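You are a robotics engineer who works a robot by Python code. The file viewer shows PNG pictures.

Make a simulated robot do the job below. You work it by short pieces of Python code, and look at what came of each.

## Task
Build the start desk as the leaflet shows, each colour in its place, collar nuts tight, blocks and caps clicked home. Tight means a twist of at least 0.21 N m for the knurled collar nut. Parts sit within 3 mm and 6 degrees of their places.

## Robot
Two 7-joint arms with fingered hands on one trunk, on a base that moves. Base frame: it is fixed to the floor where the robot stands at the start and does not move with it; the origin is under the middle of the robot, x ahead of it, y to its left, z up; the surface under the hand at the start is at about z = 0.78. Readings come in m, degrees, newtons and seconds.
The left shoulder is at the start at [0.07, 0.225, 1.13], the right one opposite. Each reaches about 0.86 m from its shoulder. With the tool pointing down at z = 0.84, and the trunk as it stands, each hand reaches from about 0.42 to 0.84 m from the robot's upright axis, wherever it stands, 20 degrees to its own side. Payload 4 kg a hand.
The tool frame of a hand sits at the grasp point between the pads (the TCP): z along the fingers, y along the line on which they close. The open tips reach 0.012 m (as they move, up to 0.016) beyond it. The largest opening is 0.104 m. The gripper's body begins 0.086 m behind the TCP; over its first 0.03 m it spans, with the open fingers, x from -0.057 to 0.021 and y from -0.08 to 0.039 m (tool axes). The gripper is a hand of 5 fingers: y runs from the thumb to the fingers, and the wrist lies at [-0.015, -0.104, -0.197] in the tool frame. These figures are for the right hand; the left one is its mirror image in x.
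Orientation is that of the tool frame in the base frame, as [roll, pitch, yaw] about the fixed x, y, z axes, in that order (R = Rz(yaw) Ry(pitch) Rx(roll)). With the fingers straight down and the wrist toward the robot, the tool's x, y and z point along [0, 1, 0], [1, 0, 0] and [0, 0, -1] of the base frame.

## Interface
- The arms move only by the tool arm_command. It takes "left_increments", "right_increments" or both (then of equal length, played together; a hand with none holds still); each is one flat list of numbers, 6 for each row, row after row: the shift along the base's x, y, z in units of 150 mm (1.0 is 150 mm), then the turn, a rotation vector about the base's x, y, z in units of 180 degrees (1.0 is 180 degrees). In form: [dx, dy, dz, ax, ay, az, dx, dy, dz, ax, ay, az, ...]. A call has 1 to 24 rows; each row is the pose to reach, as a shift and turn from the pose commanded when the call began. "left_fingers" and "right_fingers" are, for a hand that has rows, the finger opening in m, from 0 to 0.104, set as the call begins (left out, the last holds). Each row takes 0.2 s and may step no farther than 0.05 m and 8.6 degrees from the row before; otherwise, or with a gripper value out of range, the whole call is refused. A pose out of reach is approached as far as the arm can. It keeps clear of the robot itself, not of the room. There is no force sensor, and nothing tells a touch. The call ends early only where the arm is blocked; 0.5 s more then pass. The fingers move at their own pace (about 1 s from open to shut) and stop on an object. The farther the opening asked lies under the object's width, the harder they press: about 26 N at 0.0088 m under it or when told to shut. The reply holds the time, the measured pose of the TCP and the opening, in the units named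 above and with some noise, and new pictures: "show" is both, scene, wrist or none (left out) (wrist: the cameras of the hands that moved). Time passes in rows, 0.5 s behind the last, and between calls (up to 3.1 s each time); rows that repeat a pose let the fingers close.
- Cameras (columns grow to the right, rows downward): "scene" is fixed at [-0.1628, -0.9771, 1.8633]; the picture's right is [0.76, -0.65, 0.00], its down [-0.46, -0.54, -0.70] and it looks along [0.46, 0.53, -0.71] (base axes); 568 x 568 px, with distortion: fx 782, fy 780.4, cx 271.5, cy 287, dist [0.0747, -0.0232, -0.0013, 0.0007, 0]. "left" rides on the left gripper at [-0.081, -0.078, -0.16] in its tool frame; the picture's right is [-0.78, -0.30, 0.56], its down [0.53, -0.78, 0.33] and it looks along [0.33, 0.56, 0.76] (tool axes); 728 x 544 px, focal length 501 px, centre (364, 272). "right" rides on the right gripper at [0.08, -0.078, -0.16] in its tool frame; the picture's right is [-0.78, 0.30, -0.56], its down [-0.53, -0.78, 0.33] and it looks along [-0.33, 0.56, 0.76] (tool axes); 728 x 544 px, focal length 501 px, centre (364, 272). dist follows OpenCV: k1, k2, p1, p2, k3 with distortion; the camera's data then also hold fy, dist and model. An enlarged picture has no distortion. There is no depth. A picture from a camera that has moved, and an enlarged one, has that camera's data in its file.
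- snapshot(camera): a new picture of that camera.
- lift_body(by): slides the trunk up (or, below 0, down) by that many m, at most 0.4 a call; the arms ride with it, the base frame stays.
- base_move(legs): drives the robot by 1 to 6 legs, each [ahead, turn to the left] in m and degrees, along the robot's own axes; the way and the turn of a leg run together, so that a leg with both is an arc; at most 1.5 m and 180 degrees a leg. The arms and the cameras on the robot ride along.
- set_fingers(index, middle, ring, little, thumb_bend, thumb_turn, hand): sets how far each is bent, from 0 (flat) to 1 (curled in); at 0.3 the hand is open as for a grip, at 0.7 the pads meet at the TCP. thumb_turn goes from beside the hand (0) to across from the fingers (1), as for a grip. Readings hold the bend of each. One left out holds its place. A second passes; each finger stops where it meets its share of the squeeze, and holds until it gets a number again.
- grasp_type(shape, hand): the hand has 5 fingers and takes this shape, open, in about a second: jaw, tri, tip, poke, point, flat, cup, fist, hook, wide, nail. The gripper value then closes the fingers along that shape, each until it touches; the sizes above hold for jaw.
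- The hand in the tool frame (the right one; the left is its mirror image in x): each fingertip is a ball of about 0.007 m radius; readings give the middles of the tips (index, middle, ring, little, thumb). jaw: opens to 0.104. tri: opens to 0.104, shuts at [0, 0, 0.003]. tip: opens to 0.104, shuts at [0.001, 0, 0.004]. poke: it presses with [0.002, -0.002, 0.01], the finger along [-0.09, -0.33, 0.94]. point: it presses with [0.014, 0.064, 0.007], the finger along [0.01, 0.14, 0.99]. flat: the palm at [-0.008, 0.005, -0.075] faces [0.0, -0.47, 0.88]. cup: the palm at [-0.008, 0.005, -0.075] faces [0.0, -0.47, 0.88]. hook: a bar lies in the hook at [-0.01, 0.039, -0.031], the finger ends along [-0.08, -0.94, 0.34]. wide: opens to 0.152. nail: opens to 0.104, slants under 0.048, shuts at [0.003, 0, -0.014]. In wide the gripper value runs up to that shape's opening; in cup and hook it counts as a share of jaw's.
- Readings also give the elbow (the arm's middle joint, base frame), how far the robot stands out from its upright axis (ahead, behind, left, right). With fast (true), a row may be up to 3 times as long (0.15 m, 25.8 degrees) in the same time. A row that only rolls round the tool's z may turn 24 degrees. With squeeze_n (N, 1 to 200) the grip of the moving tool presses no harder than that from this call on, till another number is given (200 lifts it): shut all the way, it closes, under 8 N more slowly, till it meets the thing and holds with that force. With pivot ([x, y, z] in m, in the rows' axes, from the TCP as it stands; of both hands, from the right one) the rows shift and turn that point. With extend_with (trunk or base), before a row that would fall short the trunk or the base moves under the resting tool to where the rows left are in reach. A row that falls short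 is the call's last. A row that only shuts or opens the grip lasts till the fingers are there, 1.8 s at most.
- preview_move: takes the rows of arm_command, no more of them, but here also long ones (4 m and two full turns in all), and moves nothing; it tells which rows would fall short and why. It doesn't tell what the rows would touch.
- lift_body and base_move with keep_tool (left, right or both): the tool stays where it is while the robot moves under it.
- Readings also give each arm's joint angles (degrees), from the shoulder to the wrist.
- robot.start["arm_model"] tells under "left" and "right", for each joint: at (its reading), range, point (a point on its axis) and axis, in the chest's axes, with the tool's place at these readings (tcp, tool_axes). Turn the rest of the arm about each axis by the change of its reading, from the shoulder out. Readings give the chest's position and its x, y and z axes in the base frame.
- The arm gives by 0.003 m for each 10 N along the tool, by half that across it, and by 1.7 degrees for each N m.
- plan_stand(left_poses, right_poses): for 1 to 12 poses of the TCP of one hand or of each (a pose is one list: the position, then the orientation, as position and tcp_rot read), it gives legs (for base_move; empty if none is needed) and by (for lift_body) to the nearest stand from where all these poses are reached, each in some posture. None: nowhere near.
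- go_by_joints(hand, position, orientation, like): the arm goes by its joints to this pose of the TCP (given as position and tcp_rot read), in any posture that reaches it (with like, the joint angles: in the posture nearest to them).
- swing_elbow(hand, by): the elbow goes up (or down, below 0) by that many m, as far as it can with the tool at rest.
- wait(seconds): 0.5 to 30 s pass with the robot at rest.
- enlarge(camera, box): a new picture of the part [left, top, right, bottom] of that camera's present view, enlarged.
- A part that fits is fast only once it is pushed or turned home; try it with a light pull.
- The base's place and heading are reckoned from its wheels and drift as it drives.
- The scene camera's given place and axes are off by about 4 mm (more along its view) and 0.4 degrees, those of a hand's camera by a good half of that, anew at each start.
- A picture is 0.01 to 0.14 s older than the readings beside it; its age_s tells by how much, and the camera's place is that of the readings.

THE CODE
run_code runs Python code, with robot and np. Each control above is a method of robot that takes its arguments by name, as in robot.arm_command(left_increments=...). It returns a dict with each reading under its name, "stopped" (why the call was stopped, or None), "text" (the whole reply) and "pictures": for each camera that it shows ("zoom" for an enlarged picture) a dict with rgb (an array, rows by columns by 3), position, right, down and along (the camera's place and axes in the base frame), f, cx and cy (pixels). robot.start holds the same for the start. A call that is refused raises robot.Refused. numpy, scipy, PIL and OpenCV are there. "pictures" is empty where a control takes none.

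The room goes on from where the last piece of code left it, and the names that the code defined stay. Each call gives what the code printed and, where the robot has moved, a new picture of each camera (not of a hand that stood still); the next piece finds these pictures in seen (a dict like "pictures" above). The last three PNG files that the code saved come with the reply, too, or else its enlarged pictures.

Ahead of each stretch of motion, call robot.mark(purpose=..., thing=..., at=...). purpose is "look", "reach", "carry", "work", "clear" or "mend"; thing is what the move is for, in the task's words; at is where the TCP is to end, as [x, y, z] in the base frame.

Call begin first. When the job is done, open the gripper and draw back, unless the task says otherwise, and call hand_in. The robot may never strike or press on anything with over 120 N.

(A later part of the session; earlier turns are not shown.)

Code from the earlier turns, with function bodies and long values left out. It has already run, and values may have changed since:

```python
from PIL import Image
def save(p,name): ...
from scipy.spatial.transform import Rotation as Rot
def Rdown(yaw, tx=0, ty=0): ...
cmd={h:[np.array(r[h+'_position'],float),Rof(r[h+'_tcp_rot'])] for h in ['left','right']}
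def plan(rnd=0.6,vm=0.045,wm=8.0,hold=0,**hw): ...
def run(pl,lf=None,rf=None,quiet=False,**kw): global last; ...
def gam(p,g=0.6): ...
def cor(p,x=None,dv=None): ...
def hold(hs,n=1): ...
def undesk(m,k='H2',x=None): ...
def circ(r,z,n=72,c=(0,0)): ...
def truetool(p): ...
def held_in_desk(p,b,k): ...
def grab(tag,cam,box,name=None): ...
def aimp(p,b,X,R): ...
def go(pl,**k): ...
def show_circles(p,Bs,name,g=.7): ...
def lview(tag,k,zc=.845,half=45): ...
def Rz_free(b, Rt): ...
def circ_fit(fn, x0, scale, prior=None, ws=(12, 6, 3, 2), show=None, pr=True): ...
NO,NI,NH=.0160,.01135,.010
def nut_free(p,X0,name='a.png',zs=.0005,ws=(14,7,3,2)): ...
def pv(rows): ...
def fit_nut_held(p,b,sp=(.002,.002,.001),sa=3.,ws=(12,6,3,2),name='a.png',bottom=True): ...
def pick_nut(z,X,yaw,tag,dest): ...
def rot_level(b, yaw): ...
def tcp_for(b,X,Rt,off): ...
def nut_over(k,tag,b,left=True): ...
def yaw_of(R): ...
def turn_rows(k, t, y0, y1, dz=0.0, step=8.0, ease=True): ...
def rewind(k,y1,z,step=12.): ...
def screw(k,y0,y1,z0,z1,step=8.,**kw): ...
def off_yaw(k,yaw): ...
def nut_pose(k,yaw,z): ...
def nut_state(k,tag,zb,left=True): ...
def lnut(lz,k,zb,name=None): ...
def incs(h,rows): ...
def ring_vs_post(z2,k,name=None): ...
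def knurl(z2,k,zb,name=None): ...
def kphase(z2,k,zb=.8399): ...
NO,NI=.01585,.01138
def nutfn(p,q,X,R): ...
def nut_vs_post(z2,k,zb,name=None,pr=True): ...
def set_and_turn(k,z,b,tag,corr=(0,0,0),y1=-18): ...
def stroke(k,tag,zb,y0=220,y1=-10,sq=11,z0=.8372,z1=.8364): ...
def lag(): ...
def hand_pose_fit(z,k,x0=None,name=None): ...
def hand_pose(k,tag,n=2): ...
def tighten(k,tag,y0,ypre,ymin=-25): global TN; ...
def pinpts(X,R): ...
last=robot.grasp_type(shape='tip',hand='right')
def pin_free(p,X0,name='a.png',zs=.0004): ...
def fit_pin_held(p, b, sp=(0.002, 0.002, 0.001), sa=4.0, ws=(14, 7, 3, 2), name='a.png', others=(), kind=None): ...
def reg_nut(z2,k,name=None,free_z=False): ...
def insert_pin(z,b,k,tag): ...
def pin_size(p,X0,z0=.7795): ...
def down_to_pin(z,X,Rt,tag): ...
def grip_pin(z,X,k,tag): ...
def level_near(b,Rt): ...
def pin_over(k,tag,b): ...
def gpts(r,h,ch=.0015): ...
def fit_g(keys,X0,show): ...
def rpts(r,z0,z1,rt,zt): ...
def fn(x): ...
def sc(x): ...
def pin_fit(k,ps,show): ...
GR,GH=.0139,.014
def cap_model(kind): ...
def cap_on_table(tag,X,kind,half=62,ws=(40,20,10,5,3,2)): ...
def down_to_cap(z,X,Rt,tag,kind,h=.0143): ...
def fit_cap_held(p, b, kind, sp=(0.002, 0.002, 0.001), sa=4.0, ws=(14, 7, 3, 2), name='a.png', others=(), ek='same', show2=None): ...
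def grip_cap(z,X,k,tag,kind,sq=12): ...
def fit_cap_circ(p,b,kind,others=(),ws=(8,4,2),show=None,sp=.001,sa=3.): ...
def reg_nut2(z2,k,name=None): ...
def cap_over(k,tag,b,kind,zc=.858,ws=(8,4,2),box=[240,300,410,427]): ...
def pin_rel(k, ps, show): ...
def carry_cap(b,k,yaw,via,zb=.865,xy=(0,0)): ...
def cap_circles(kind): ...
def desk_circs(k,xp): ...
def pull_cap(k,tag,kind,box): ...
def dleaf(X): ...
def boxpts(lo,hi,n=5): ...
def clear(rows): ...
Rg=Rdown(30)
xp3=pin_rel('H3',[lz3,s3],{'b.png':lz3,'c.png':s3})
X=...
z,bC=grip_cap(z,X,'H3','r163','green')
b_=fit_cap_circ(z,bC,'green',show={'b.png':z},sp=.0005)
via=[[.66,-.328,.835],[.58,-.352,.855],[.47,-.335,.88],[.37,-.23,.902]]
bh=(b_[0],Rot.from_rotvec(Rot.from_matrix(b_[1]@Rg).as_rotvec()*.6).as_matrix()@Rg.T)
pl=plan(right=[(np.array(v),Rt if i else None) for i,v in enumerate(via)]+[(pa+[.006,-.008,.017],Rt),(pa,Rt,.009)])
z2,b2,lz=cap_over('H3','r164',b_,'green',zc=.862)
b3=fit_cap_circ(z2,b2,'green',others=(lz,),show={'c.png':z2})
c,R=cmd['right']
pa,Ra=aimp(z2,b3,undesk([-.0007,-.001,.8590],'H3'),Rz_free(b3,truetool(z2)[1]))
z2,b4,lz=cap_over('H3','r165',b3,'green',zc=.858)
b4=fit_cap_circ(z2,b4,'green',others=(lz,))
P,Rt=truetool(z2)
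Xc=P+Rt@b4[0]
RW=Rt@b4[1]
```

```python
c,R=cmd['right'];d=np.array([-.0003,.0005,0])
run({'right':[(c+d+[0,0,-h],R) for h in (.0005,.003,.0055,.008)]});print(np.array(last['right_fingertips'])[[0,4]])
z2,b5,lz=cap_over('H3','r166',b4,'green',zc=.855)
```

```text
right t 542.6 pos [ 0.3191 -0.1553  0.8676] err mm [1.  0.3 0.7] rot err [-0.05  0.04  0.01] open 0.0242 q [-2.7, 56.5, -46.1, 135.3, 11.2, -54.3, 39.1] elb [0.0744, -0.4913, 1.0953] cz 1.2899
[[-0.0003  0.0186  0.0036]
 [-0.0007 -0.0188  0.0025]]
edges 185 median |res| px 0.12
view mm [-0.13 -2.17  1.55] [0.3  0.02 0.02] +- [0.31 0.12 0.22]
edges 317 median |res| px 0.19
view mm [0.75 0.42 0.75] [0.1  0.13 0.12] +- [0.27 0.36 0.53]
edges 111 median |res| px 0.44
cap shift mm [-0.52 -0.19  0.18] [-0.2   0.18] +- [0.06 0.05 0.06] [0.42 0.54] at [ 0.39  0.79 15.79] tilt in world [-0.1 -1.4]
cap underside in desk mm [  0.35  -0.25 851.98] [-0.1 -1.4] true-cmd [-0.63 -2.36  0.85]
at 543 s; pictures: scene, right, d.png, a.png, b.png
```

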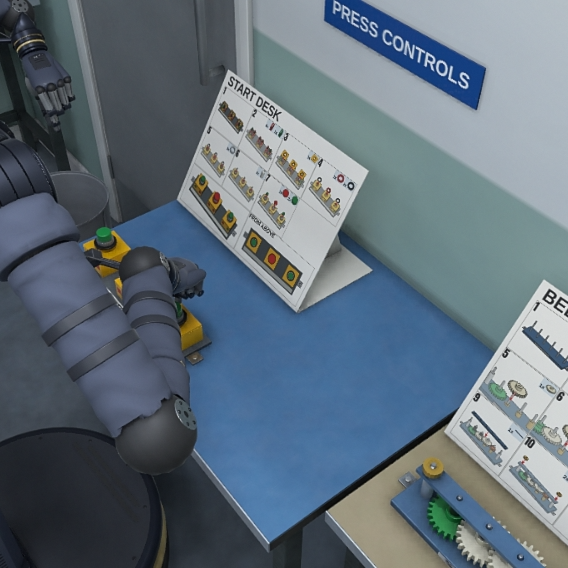

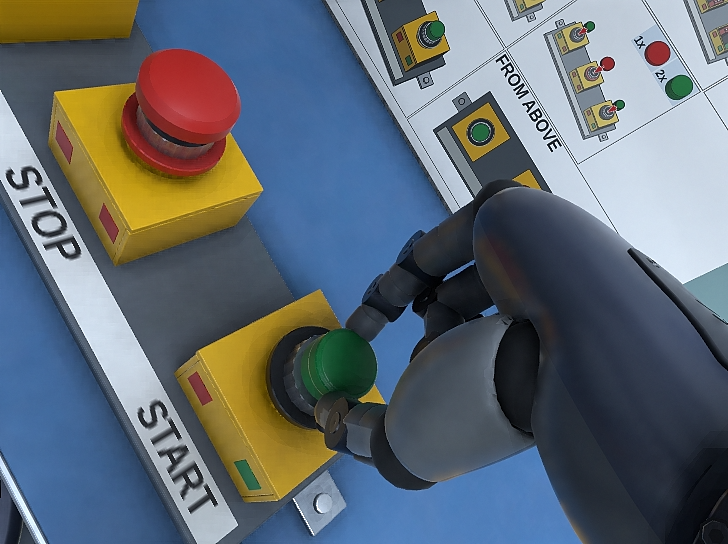

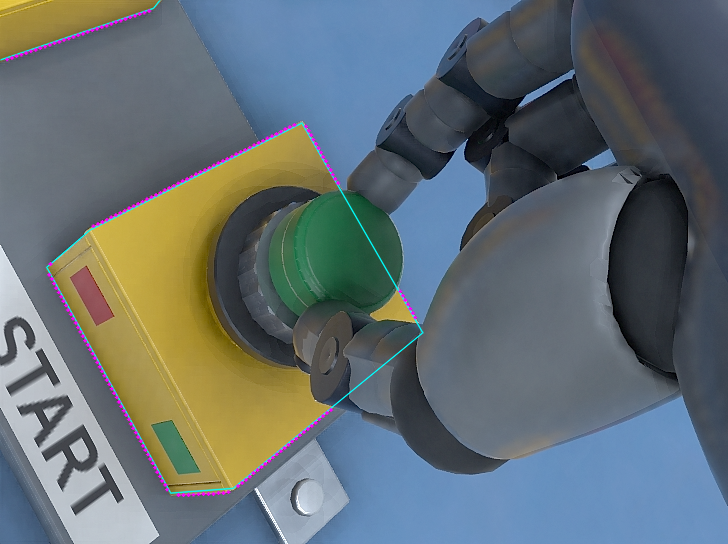

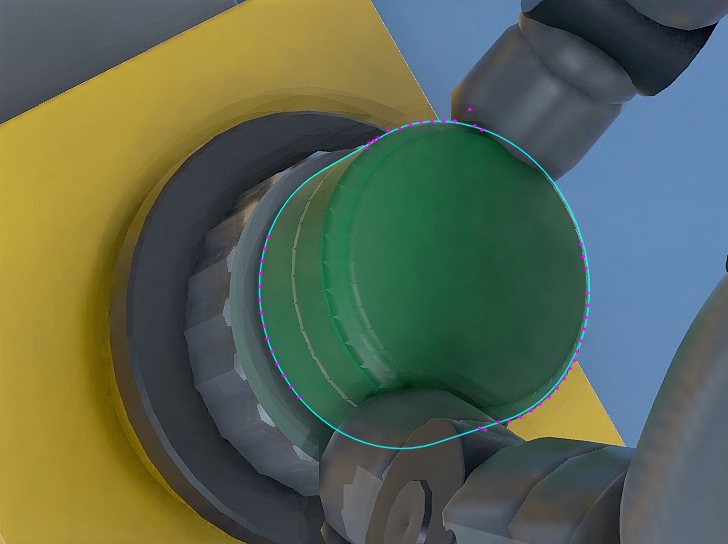

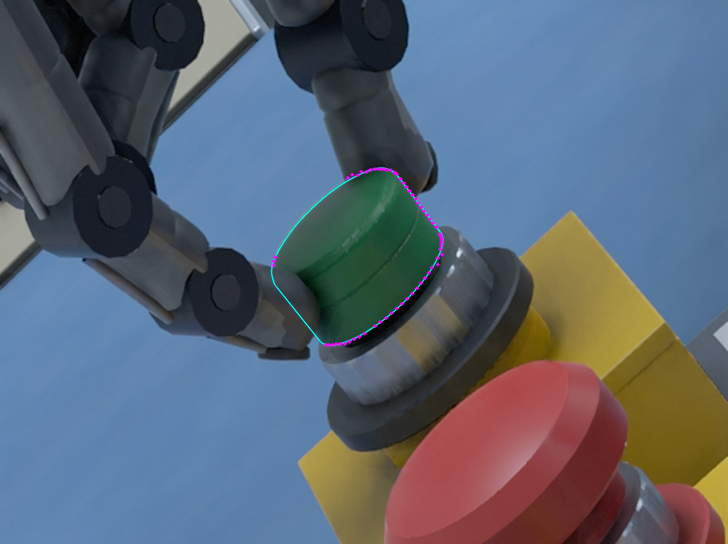

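```python
c0,R_=cmd['right'][0].copy(),cmd['right'][1]
robot.mark(purpose='work',thing='green cap, press home',at=[float(v) for v in c0.round(3)])
run({'right':[(c0+[0,0,-h],R_) for h in (.0005,.003,.006,.009)]},rf=0.,squeeze_n=26);print(np.array(last['right_fingertips'])[[0,4]])
z2,b6,lz=cap_over('H3','r167',b5,'green',zc=.855)
```

```text
right t 543.7 pos [ 0.318  -0.1569  0.8651] err mm [-0.1 -1.3  7.2] rot err [-0.12 -0.23 -0.09] open 0.021 q [-3.0, 56.3, -46.1, 134.7, 10.6, -53.5, 39.0] elb [0.0735, -0.4899, 1.0941] cz 1.2888
[[ 0.0003  0.0159  0.0027]
 [-0.0015 -0.0179  0.0031]]
edges 188 median |res| px 0.14
view mm [ 0.24 -2.71  7.55] [0.38 0.02 0.07] +- [0.29 0.11 0.22]
edges 320 median |res| px 0.2
view mm [-0.97 -0.01 -0.76] [0.09 0.08 0.09] +- [0.28 0.35 0.53]
edges 85 median |res| px 0.79
cap shift mm [-0.22  0.37 -0.78] [-3.64  6.6 ] +- [0.09 0.06 0.09] [0.71 0.72] at [ 0.2  -0.21 14.91] tilt in world [-3.5  5.1]
cap underside in desk mm [  0.04  -1.48 849.84] [-3.5  5.1] true-cmd [-0.27 -2.9   6.87]
at 544 s; pictures: scene, right, d.png, a.png, b.png
```

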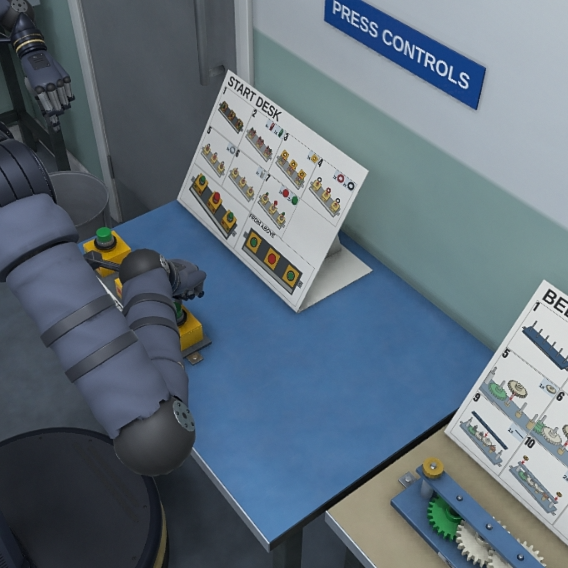

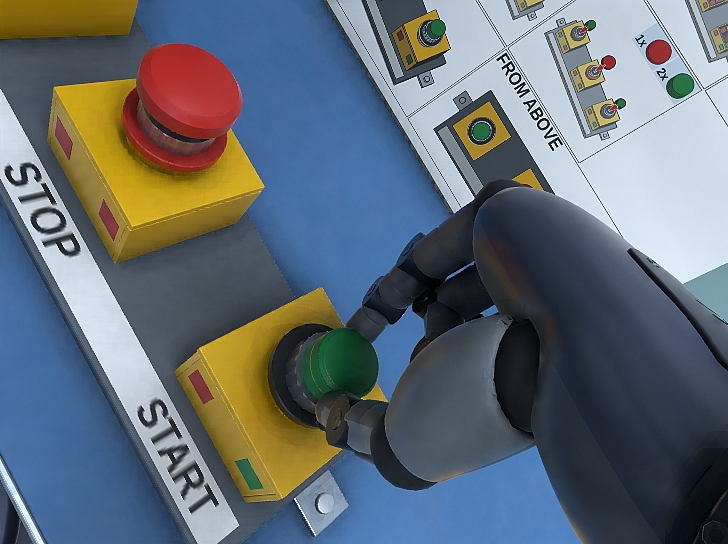

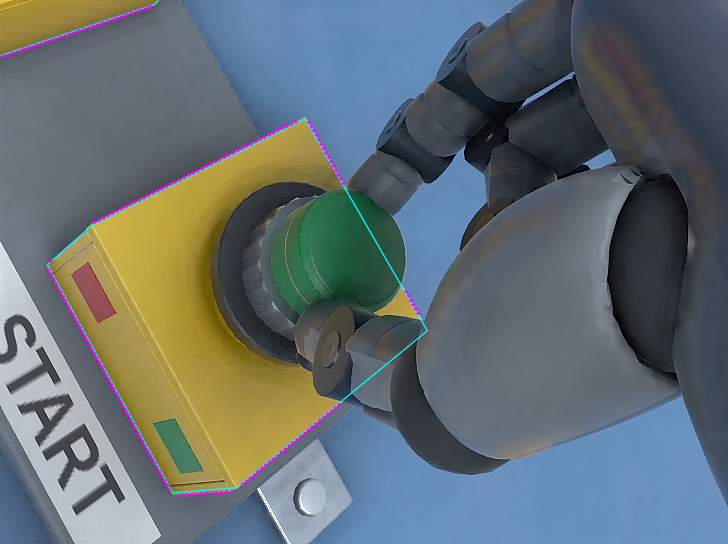

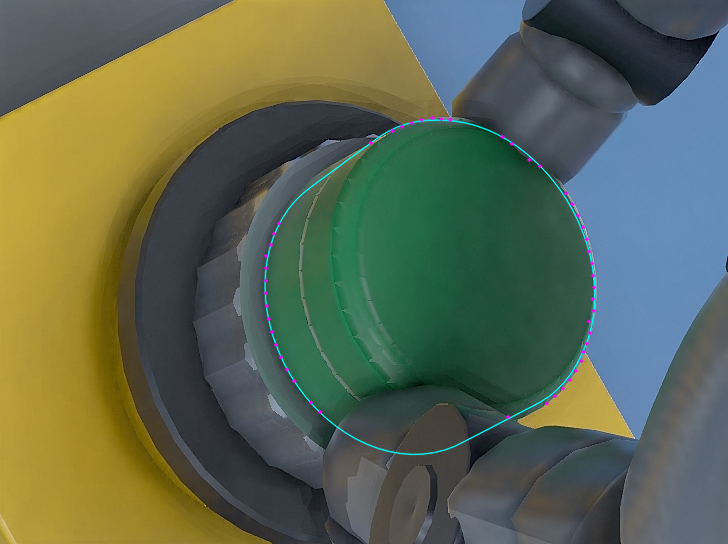

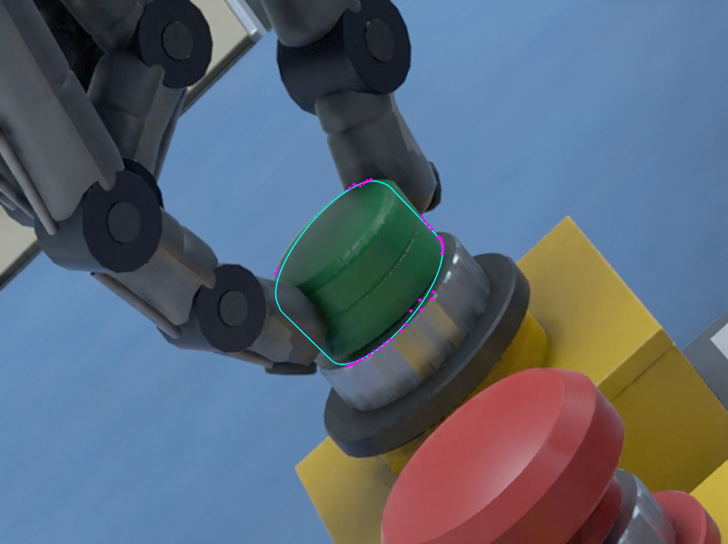

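```python
pull_cap('H3','r168','green',[240,300,410,427])
```

```text
[[-0.0004  0.0191  0.0045]
 [-0.001  -0.0188  0.0035]]
right t 545.7 pos [ 0.319  -0.1562  0.8705] err mm [ 0.9 -0.6 -0.4] rot err [-0.13 -0.01  0.01] open 0.0234 q [-2.8, 56.8, -45.8, 135.8, 11.4, -54.4, 39.1] elb [0.0705, -0.4914, 1.0999] cz 1.2899
[[-0.0004  0.0191  0.0045]
 [ 0.0002 -0.0201  0.0034]]
at 546 s; pictures: scene, right, a.png, b.png, c.png
```

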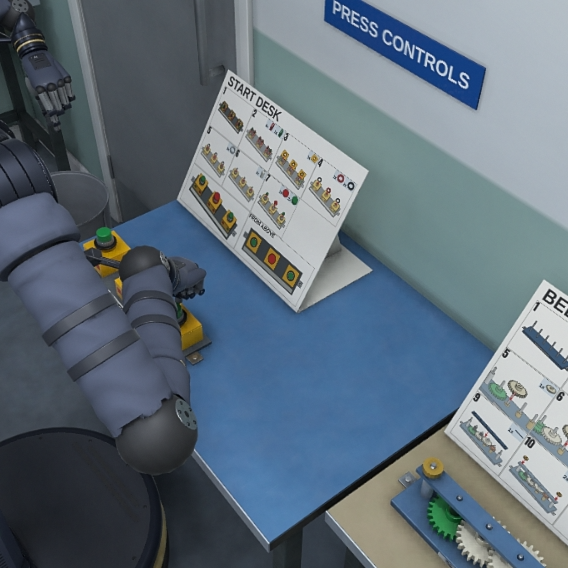

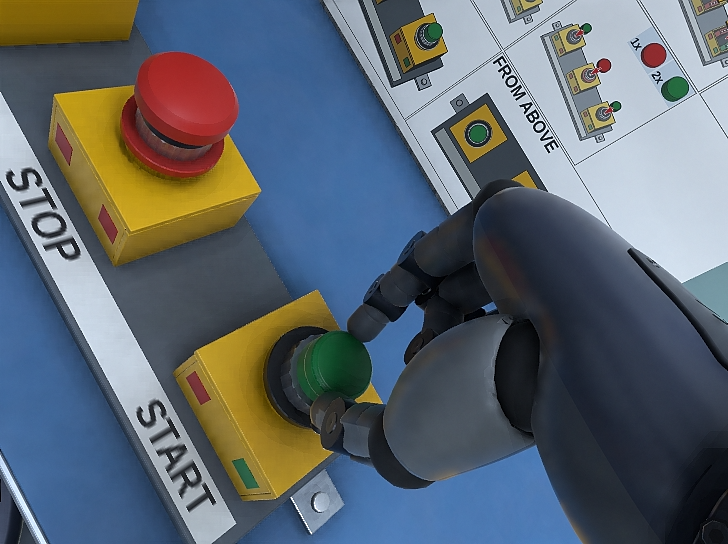

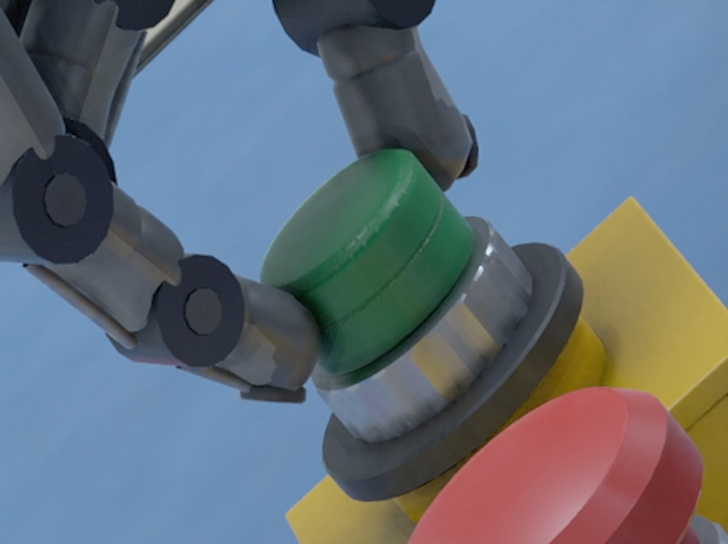

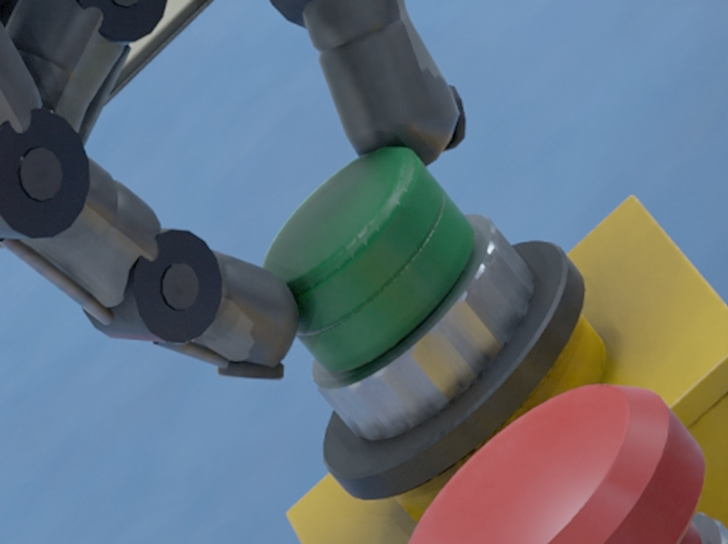

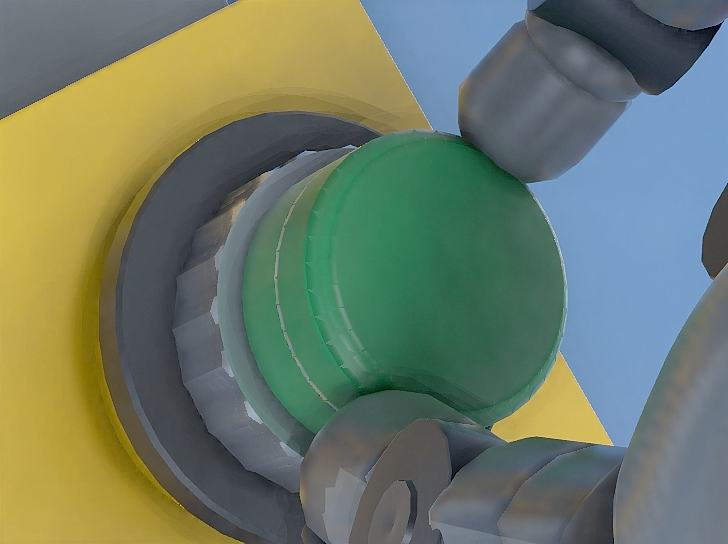

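```python
robot.mark(purpose='clear',thing='start desk',at=[0.335,-0.235,0.985])
run(hold(['right'],1),rf=.06,quiet=True)
c,R=cmd['right']
go(plan(right=[(c+[0,0,.04],None,.018),(np.array([.335,-.235,.985]),Rdown(35))]))
save(gam(grab('l170','left',[310,40,520,250]),.7),'a.png')
save(gam(grab('s170','scene',[70,210,230,370]),.8),'b.png')
save(gam(grab('r170','right',[0,0,728,544]),.7),'c.png')
```

```text
Traceback (most recent call last):
  File "code264", line 4, in <module>
    go(plan(right=[(c+[0,0,.04],None,.018),(np.array([.335,-.235,.985]),Rdown(35))]))
    ~~^^^^^^^^^^^^^^^^^^^^^^^^^^^^^^^^^^^^^^^^^^^^^^^^^^^^^^^^^^^^^^^^^^^^^^^^^^^^^^^
  File "code107", line 14, in go
    if not t.startswith('every row is in reach'):raise RuntimeError(t)
                                                 ^^^^^^^^^^^^^^^^^^^^^
RuntimeError: right hand would fall short: row 4, 5, 6 (row 4: joint 4 at its end (1 is at the shoulder); short by 0.01 m and 0.0 degrees; the last pose is in reach with the trunk moved by 0.05 m; with extend_with the robot looks for a place from which the rows are in reach)
right fingertips at the last pose, as now bent (base frame): [[0.365, -0.215, 0.981], [0.337, -0.245, 1.032], [0.344, -0.26, 1.041], [0.349, -0.27, 1.047], [0.304, -0.257, 0.982]]
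at 547 s; pictures: scene, right
```

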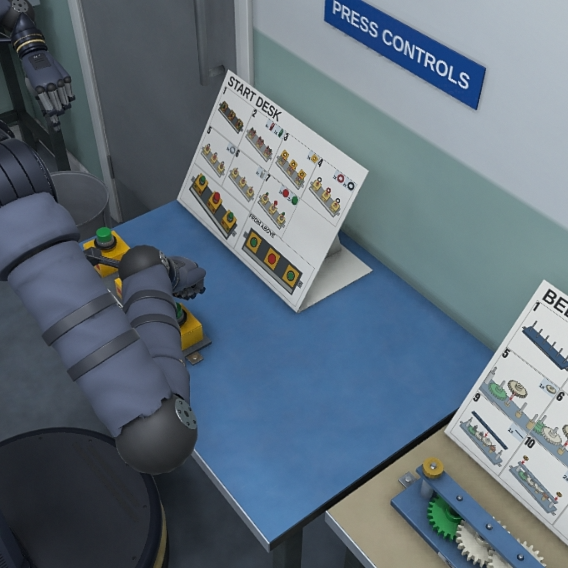

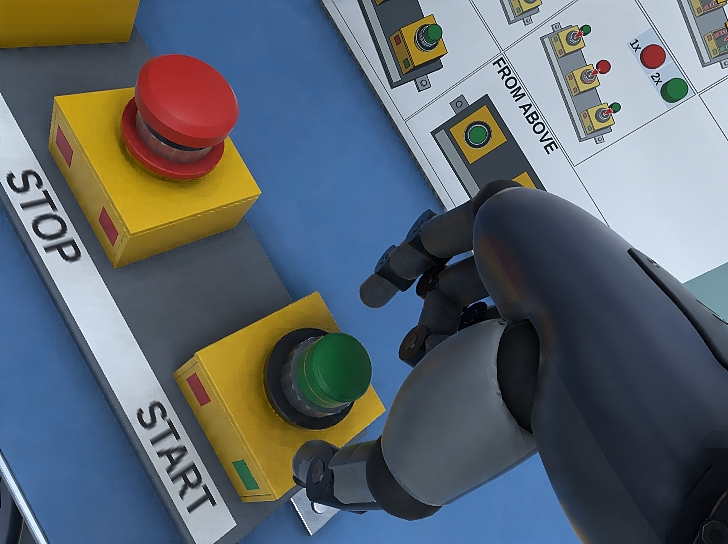

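```python
c,R=cmd['right'];tgt=np.array([.39,-.33,.96])
robot.mark(purpose='clear',thing='start desk',at=[float(v) for v in tgt])
pl=plan(right=[(c+[0.003,0,.036],None,.018),(tgt,None)]);print(clear(pl['right']))
go(pl)
save(gam(grab('l170','left',[310,40,520,250]),.7),'a.png')
save(gam(grab('s170','scene',[70,210,230,370]),.8),'b.png')
```

```text
{'fingers': np.float64(0.169), 'tips': np.float64(0.17), 'body': np.float64(0.209), 'camera': np.float64(0.355), 'wrist': np.float64(0.289)}
right t 549.2 pos [ 0.3922 -0.3293  0.9612] err mm [2.2 0.7 1.2] rot err [-0.05  0.04 -0.09] open 0.0596 q [1.6, 95.6, -34.1, 126.2, 63.5, -22.7, 17.6] elb [0.0872, -0.5539, 1.3126] cz 1.2899
at 549 s; pictures: scene, right, a.png, b.png
```

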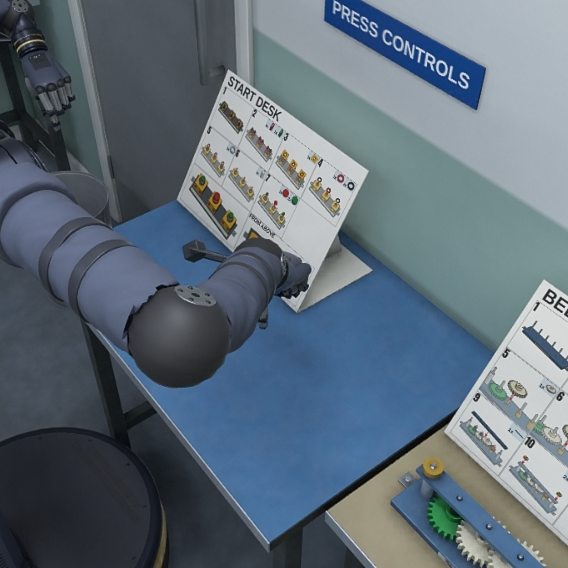

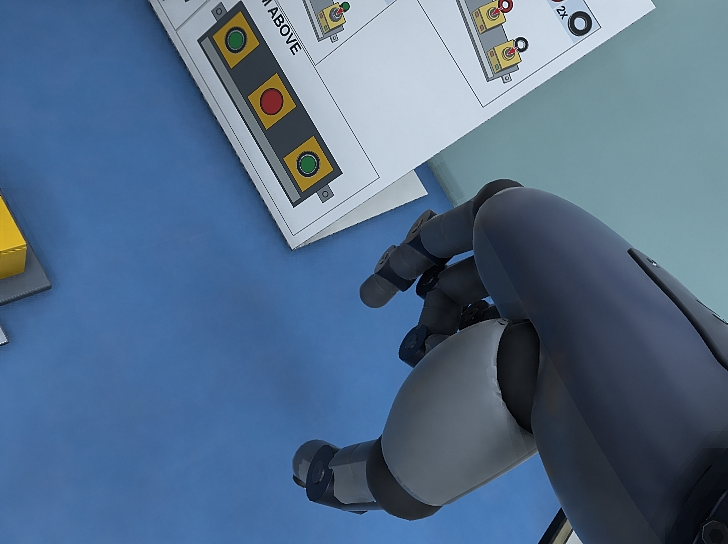

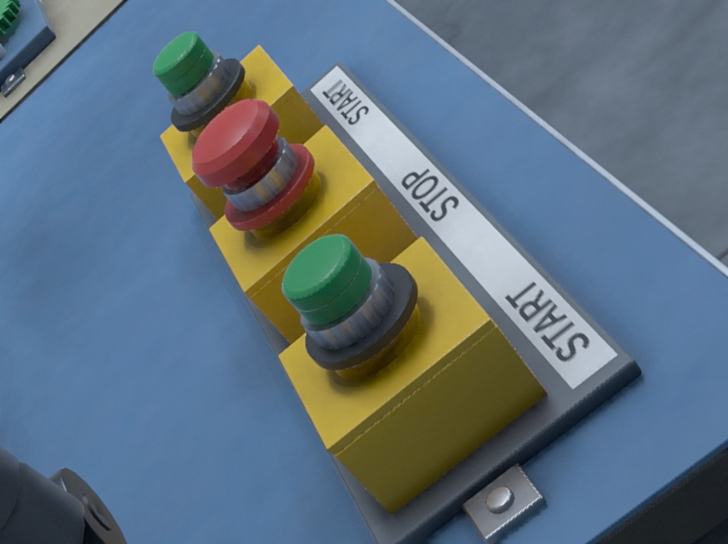

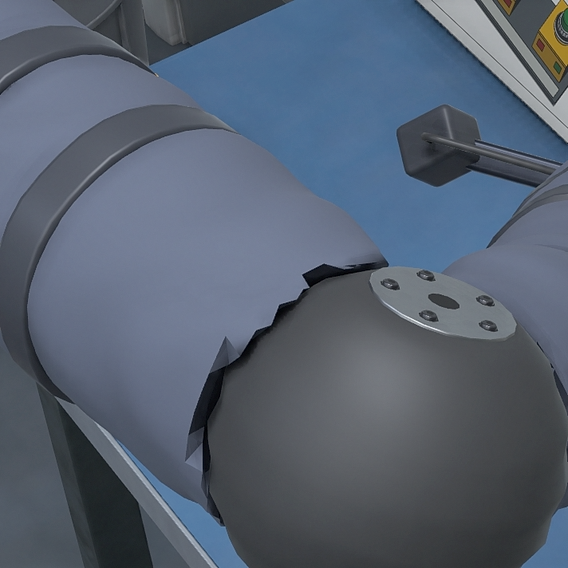

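```python
ims=[]
for k,kind,half in (('H1','green',36),('H2','red',30),('H3','green',24)):
    lz=lview('lfin'+k,k,.85,half);q=cor(lz);a=np.arange(72)*2*np.pi/72
    def fn(x):
        c=undesk([x[0],0,x[1]],k);d=q['position'][:2]-c[:2];d/=np.linalg.norm(d);near=np.cos(a)*d[0]+np.sin(a)*d[1]
        Rr=Rot.from_rotvec([x[2],x[3],0]).as_matrix()
        if kind=='green':L=[(circ(GR,.007),near>.1),(circ(GR-.0008,.0134),near<-.3),(circ(GR,.0035),abs(near)<.1),(circ(GR,.0105),abs(near)<.1)]
        else:L=[(circ(.0199,.0069),near>0),(circ(.0199,.0139),near>0),(circ(.0169,.0174),near>-2)]
        return [(lz,q,B_@Rr.T+c,m,None,1) for B_,m in L]
    x,sd=circ_fit(fn,[0,.8503,0,0],[1e-3,1e-3,.02,.02],prior=lambda x:np.array([x[0]/.002,(x[1]-.8503)/.002,x[2]/.05,x[3]/.05])*.6,ws=(10,5,3,2),show={'t.png':lz})
    print(k,'x mm',round(x[0]*1000,2),'underside',round(x[1]*1000,2),'tilt',np.degrees(x[2:]).round(1));ims.append(np.array(Image.open('t.png').resize((485,362))))
Image.fromarray(np.hstack(ims)).save('a.png')
s0=robot.start['pictures']['scene']['rgb'];s1=robot.snapshot(camera='scene')['pictures']['scene']['rgb']
Image.fromarray(np.hstack([s0,s1]).astype(np.uint8)).save('b.png')
save(gam(grab('lfinF','left',[0,0,728,544]),.7),'c.png')
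```

```text
edges 413 median |res| px 0.33
view mm [ 1.15  1.02 -0.69] [0.28 0.2  0.07] +- [0.21 0.23 0.38]
edges 74 median |res| px 0.34
H1 x mm 0.06 underside 851.04 tilt [-1.6  0.1]
edges 399 median |res| px 0.29
view mm [ 0.34  1.35 -0.4 ] [ 0.23 -0.08  0.08] +- [0.28 0.25 0.39]
edges 132 median |res| px 0.23
H2 x mm -0.1 underside 851.73 tilt [-0.2 -0. ]
edges 290 median |res| px 0.22
view mm [ 0.54  1.03 -1.18] [0.17 0.05 0.11] +- [0.2  0.42 0.59]
edges 71 median |res| px 0.23
H3 x mm 0.17 underside 851.27 tilt [-2.1 -0.1]
at 549 s; pictures: a.png, b.png, c.png
```

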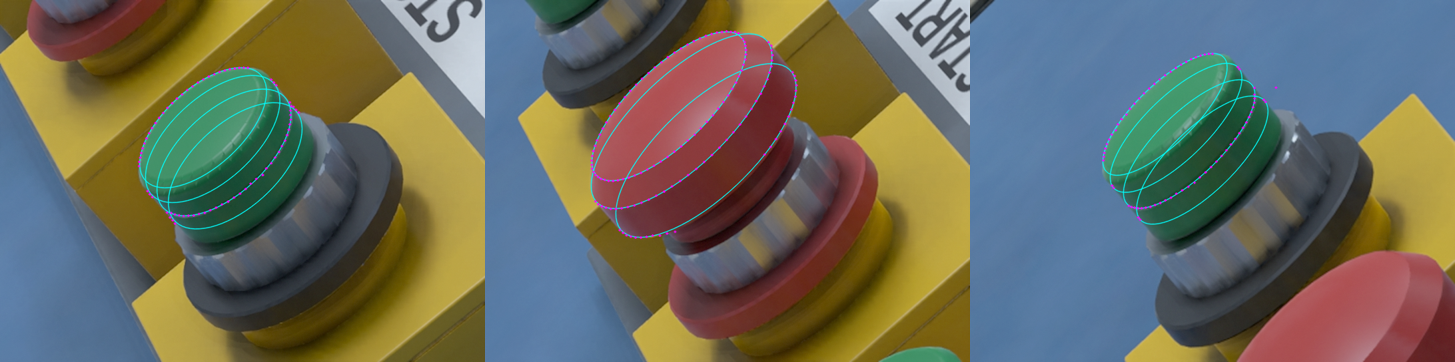

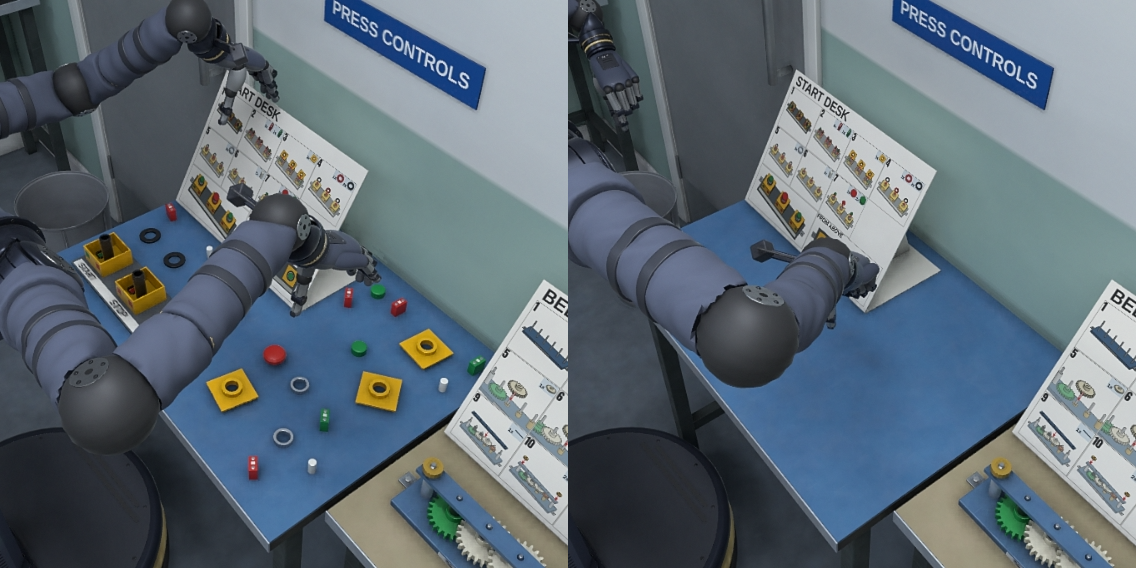

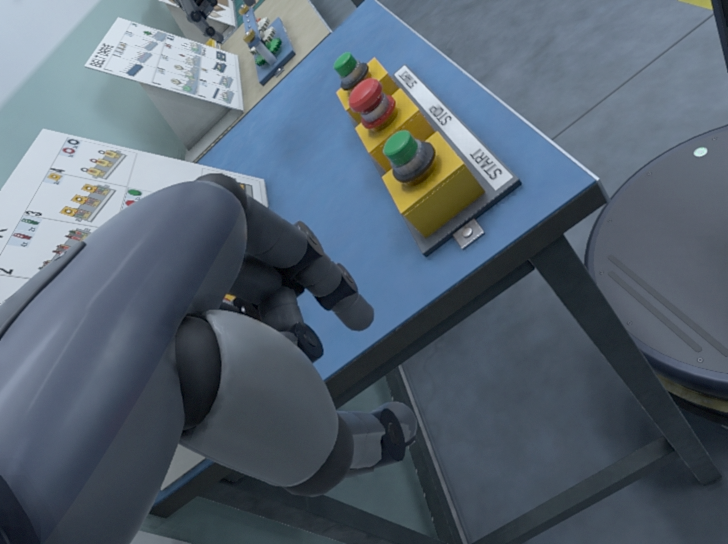

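Request:
hand_in()

```text
Handed in.
```

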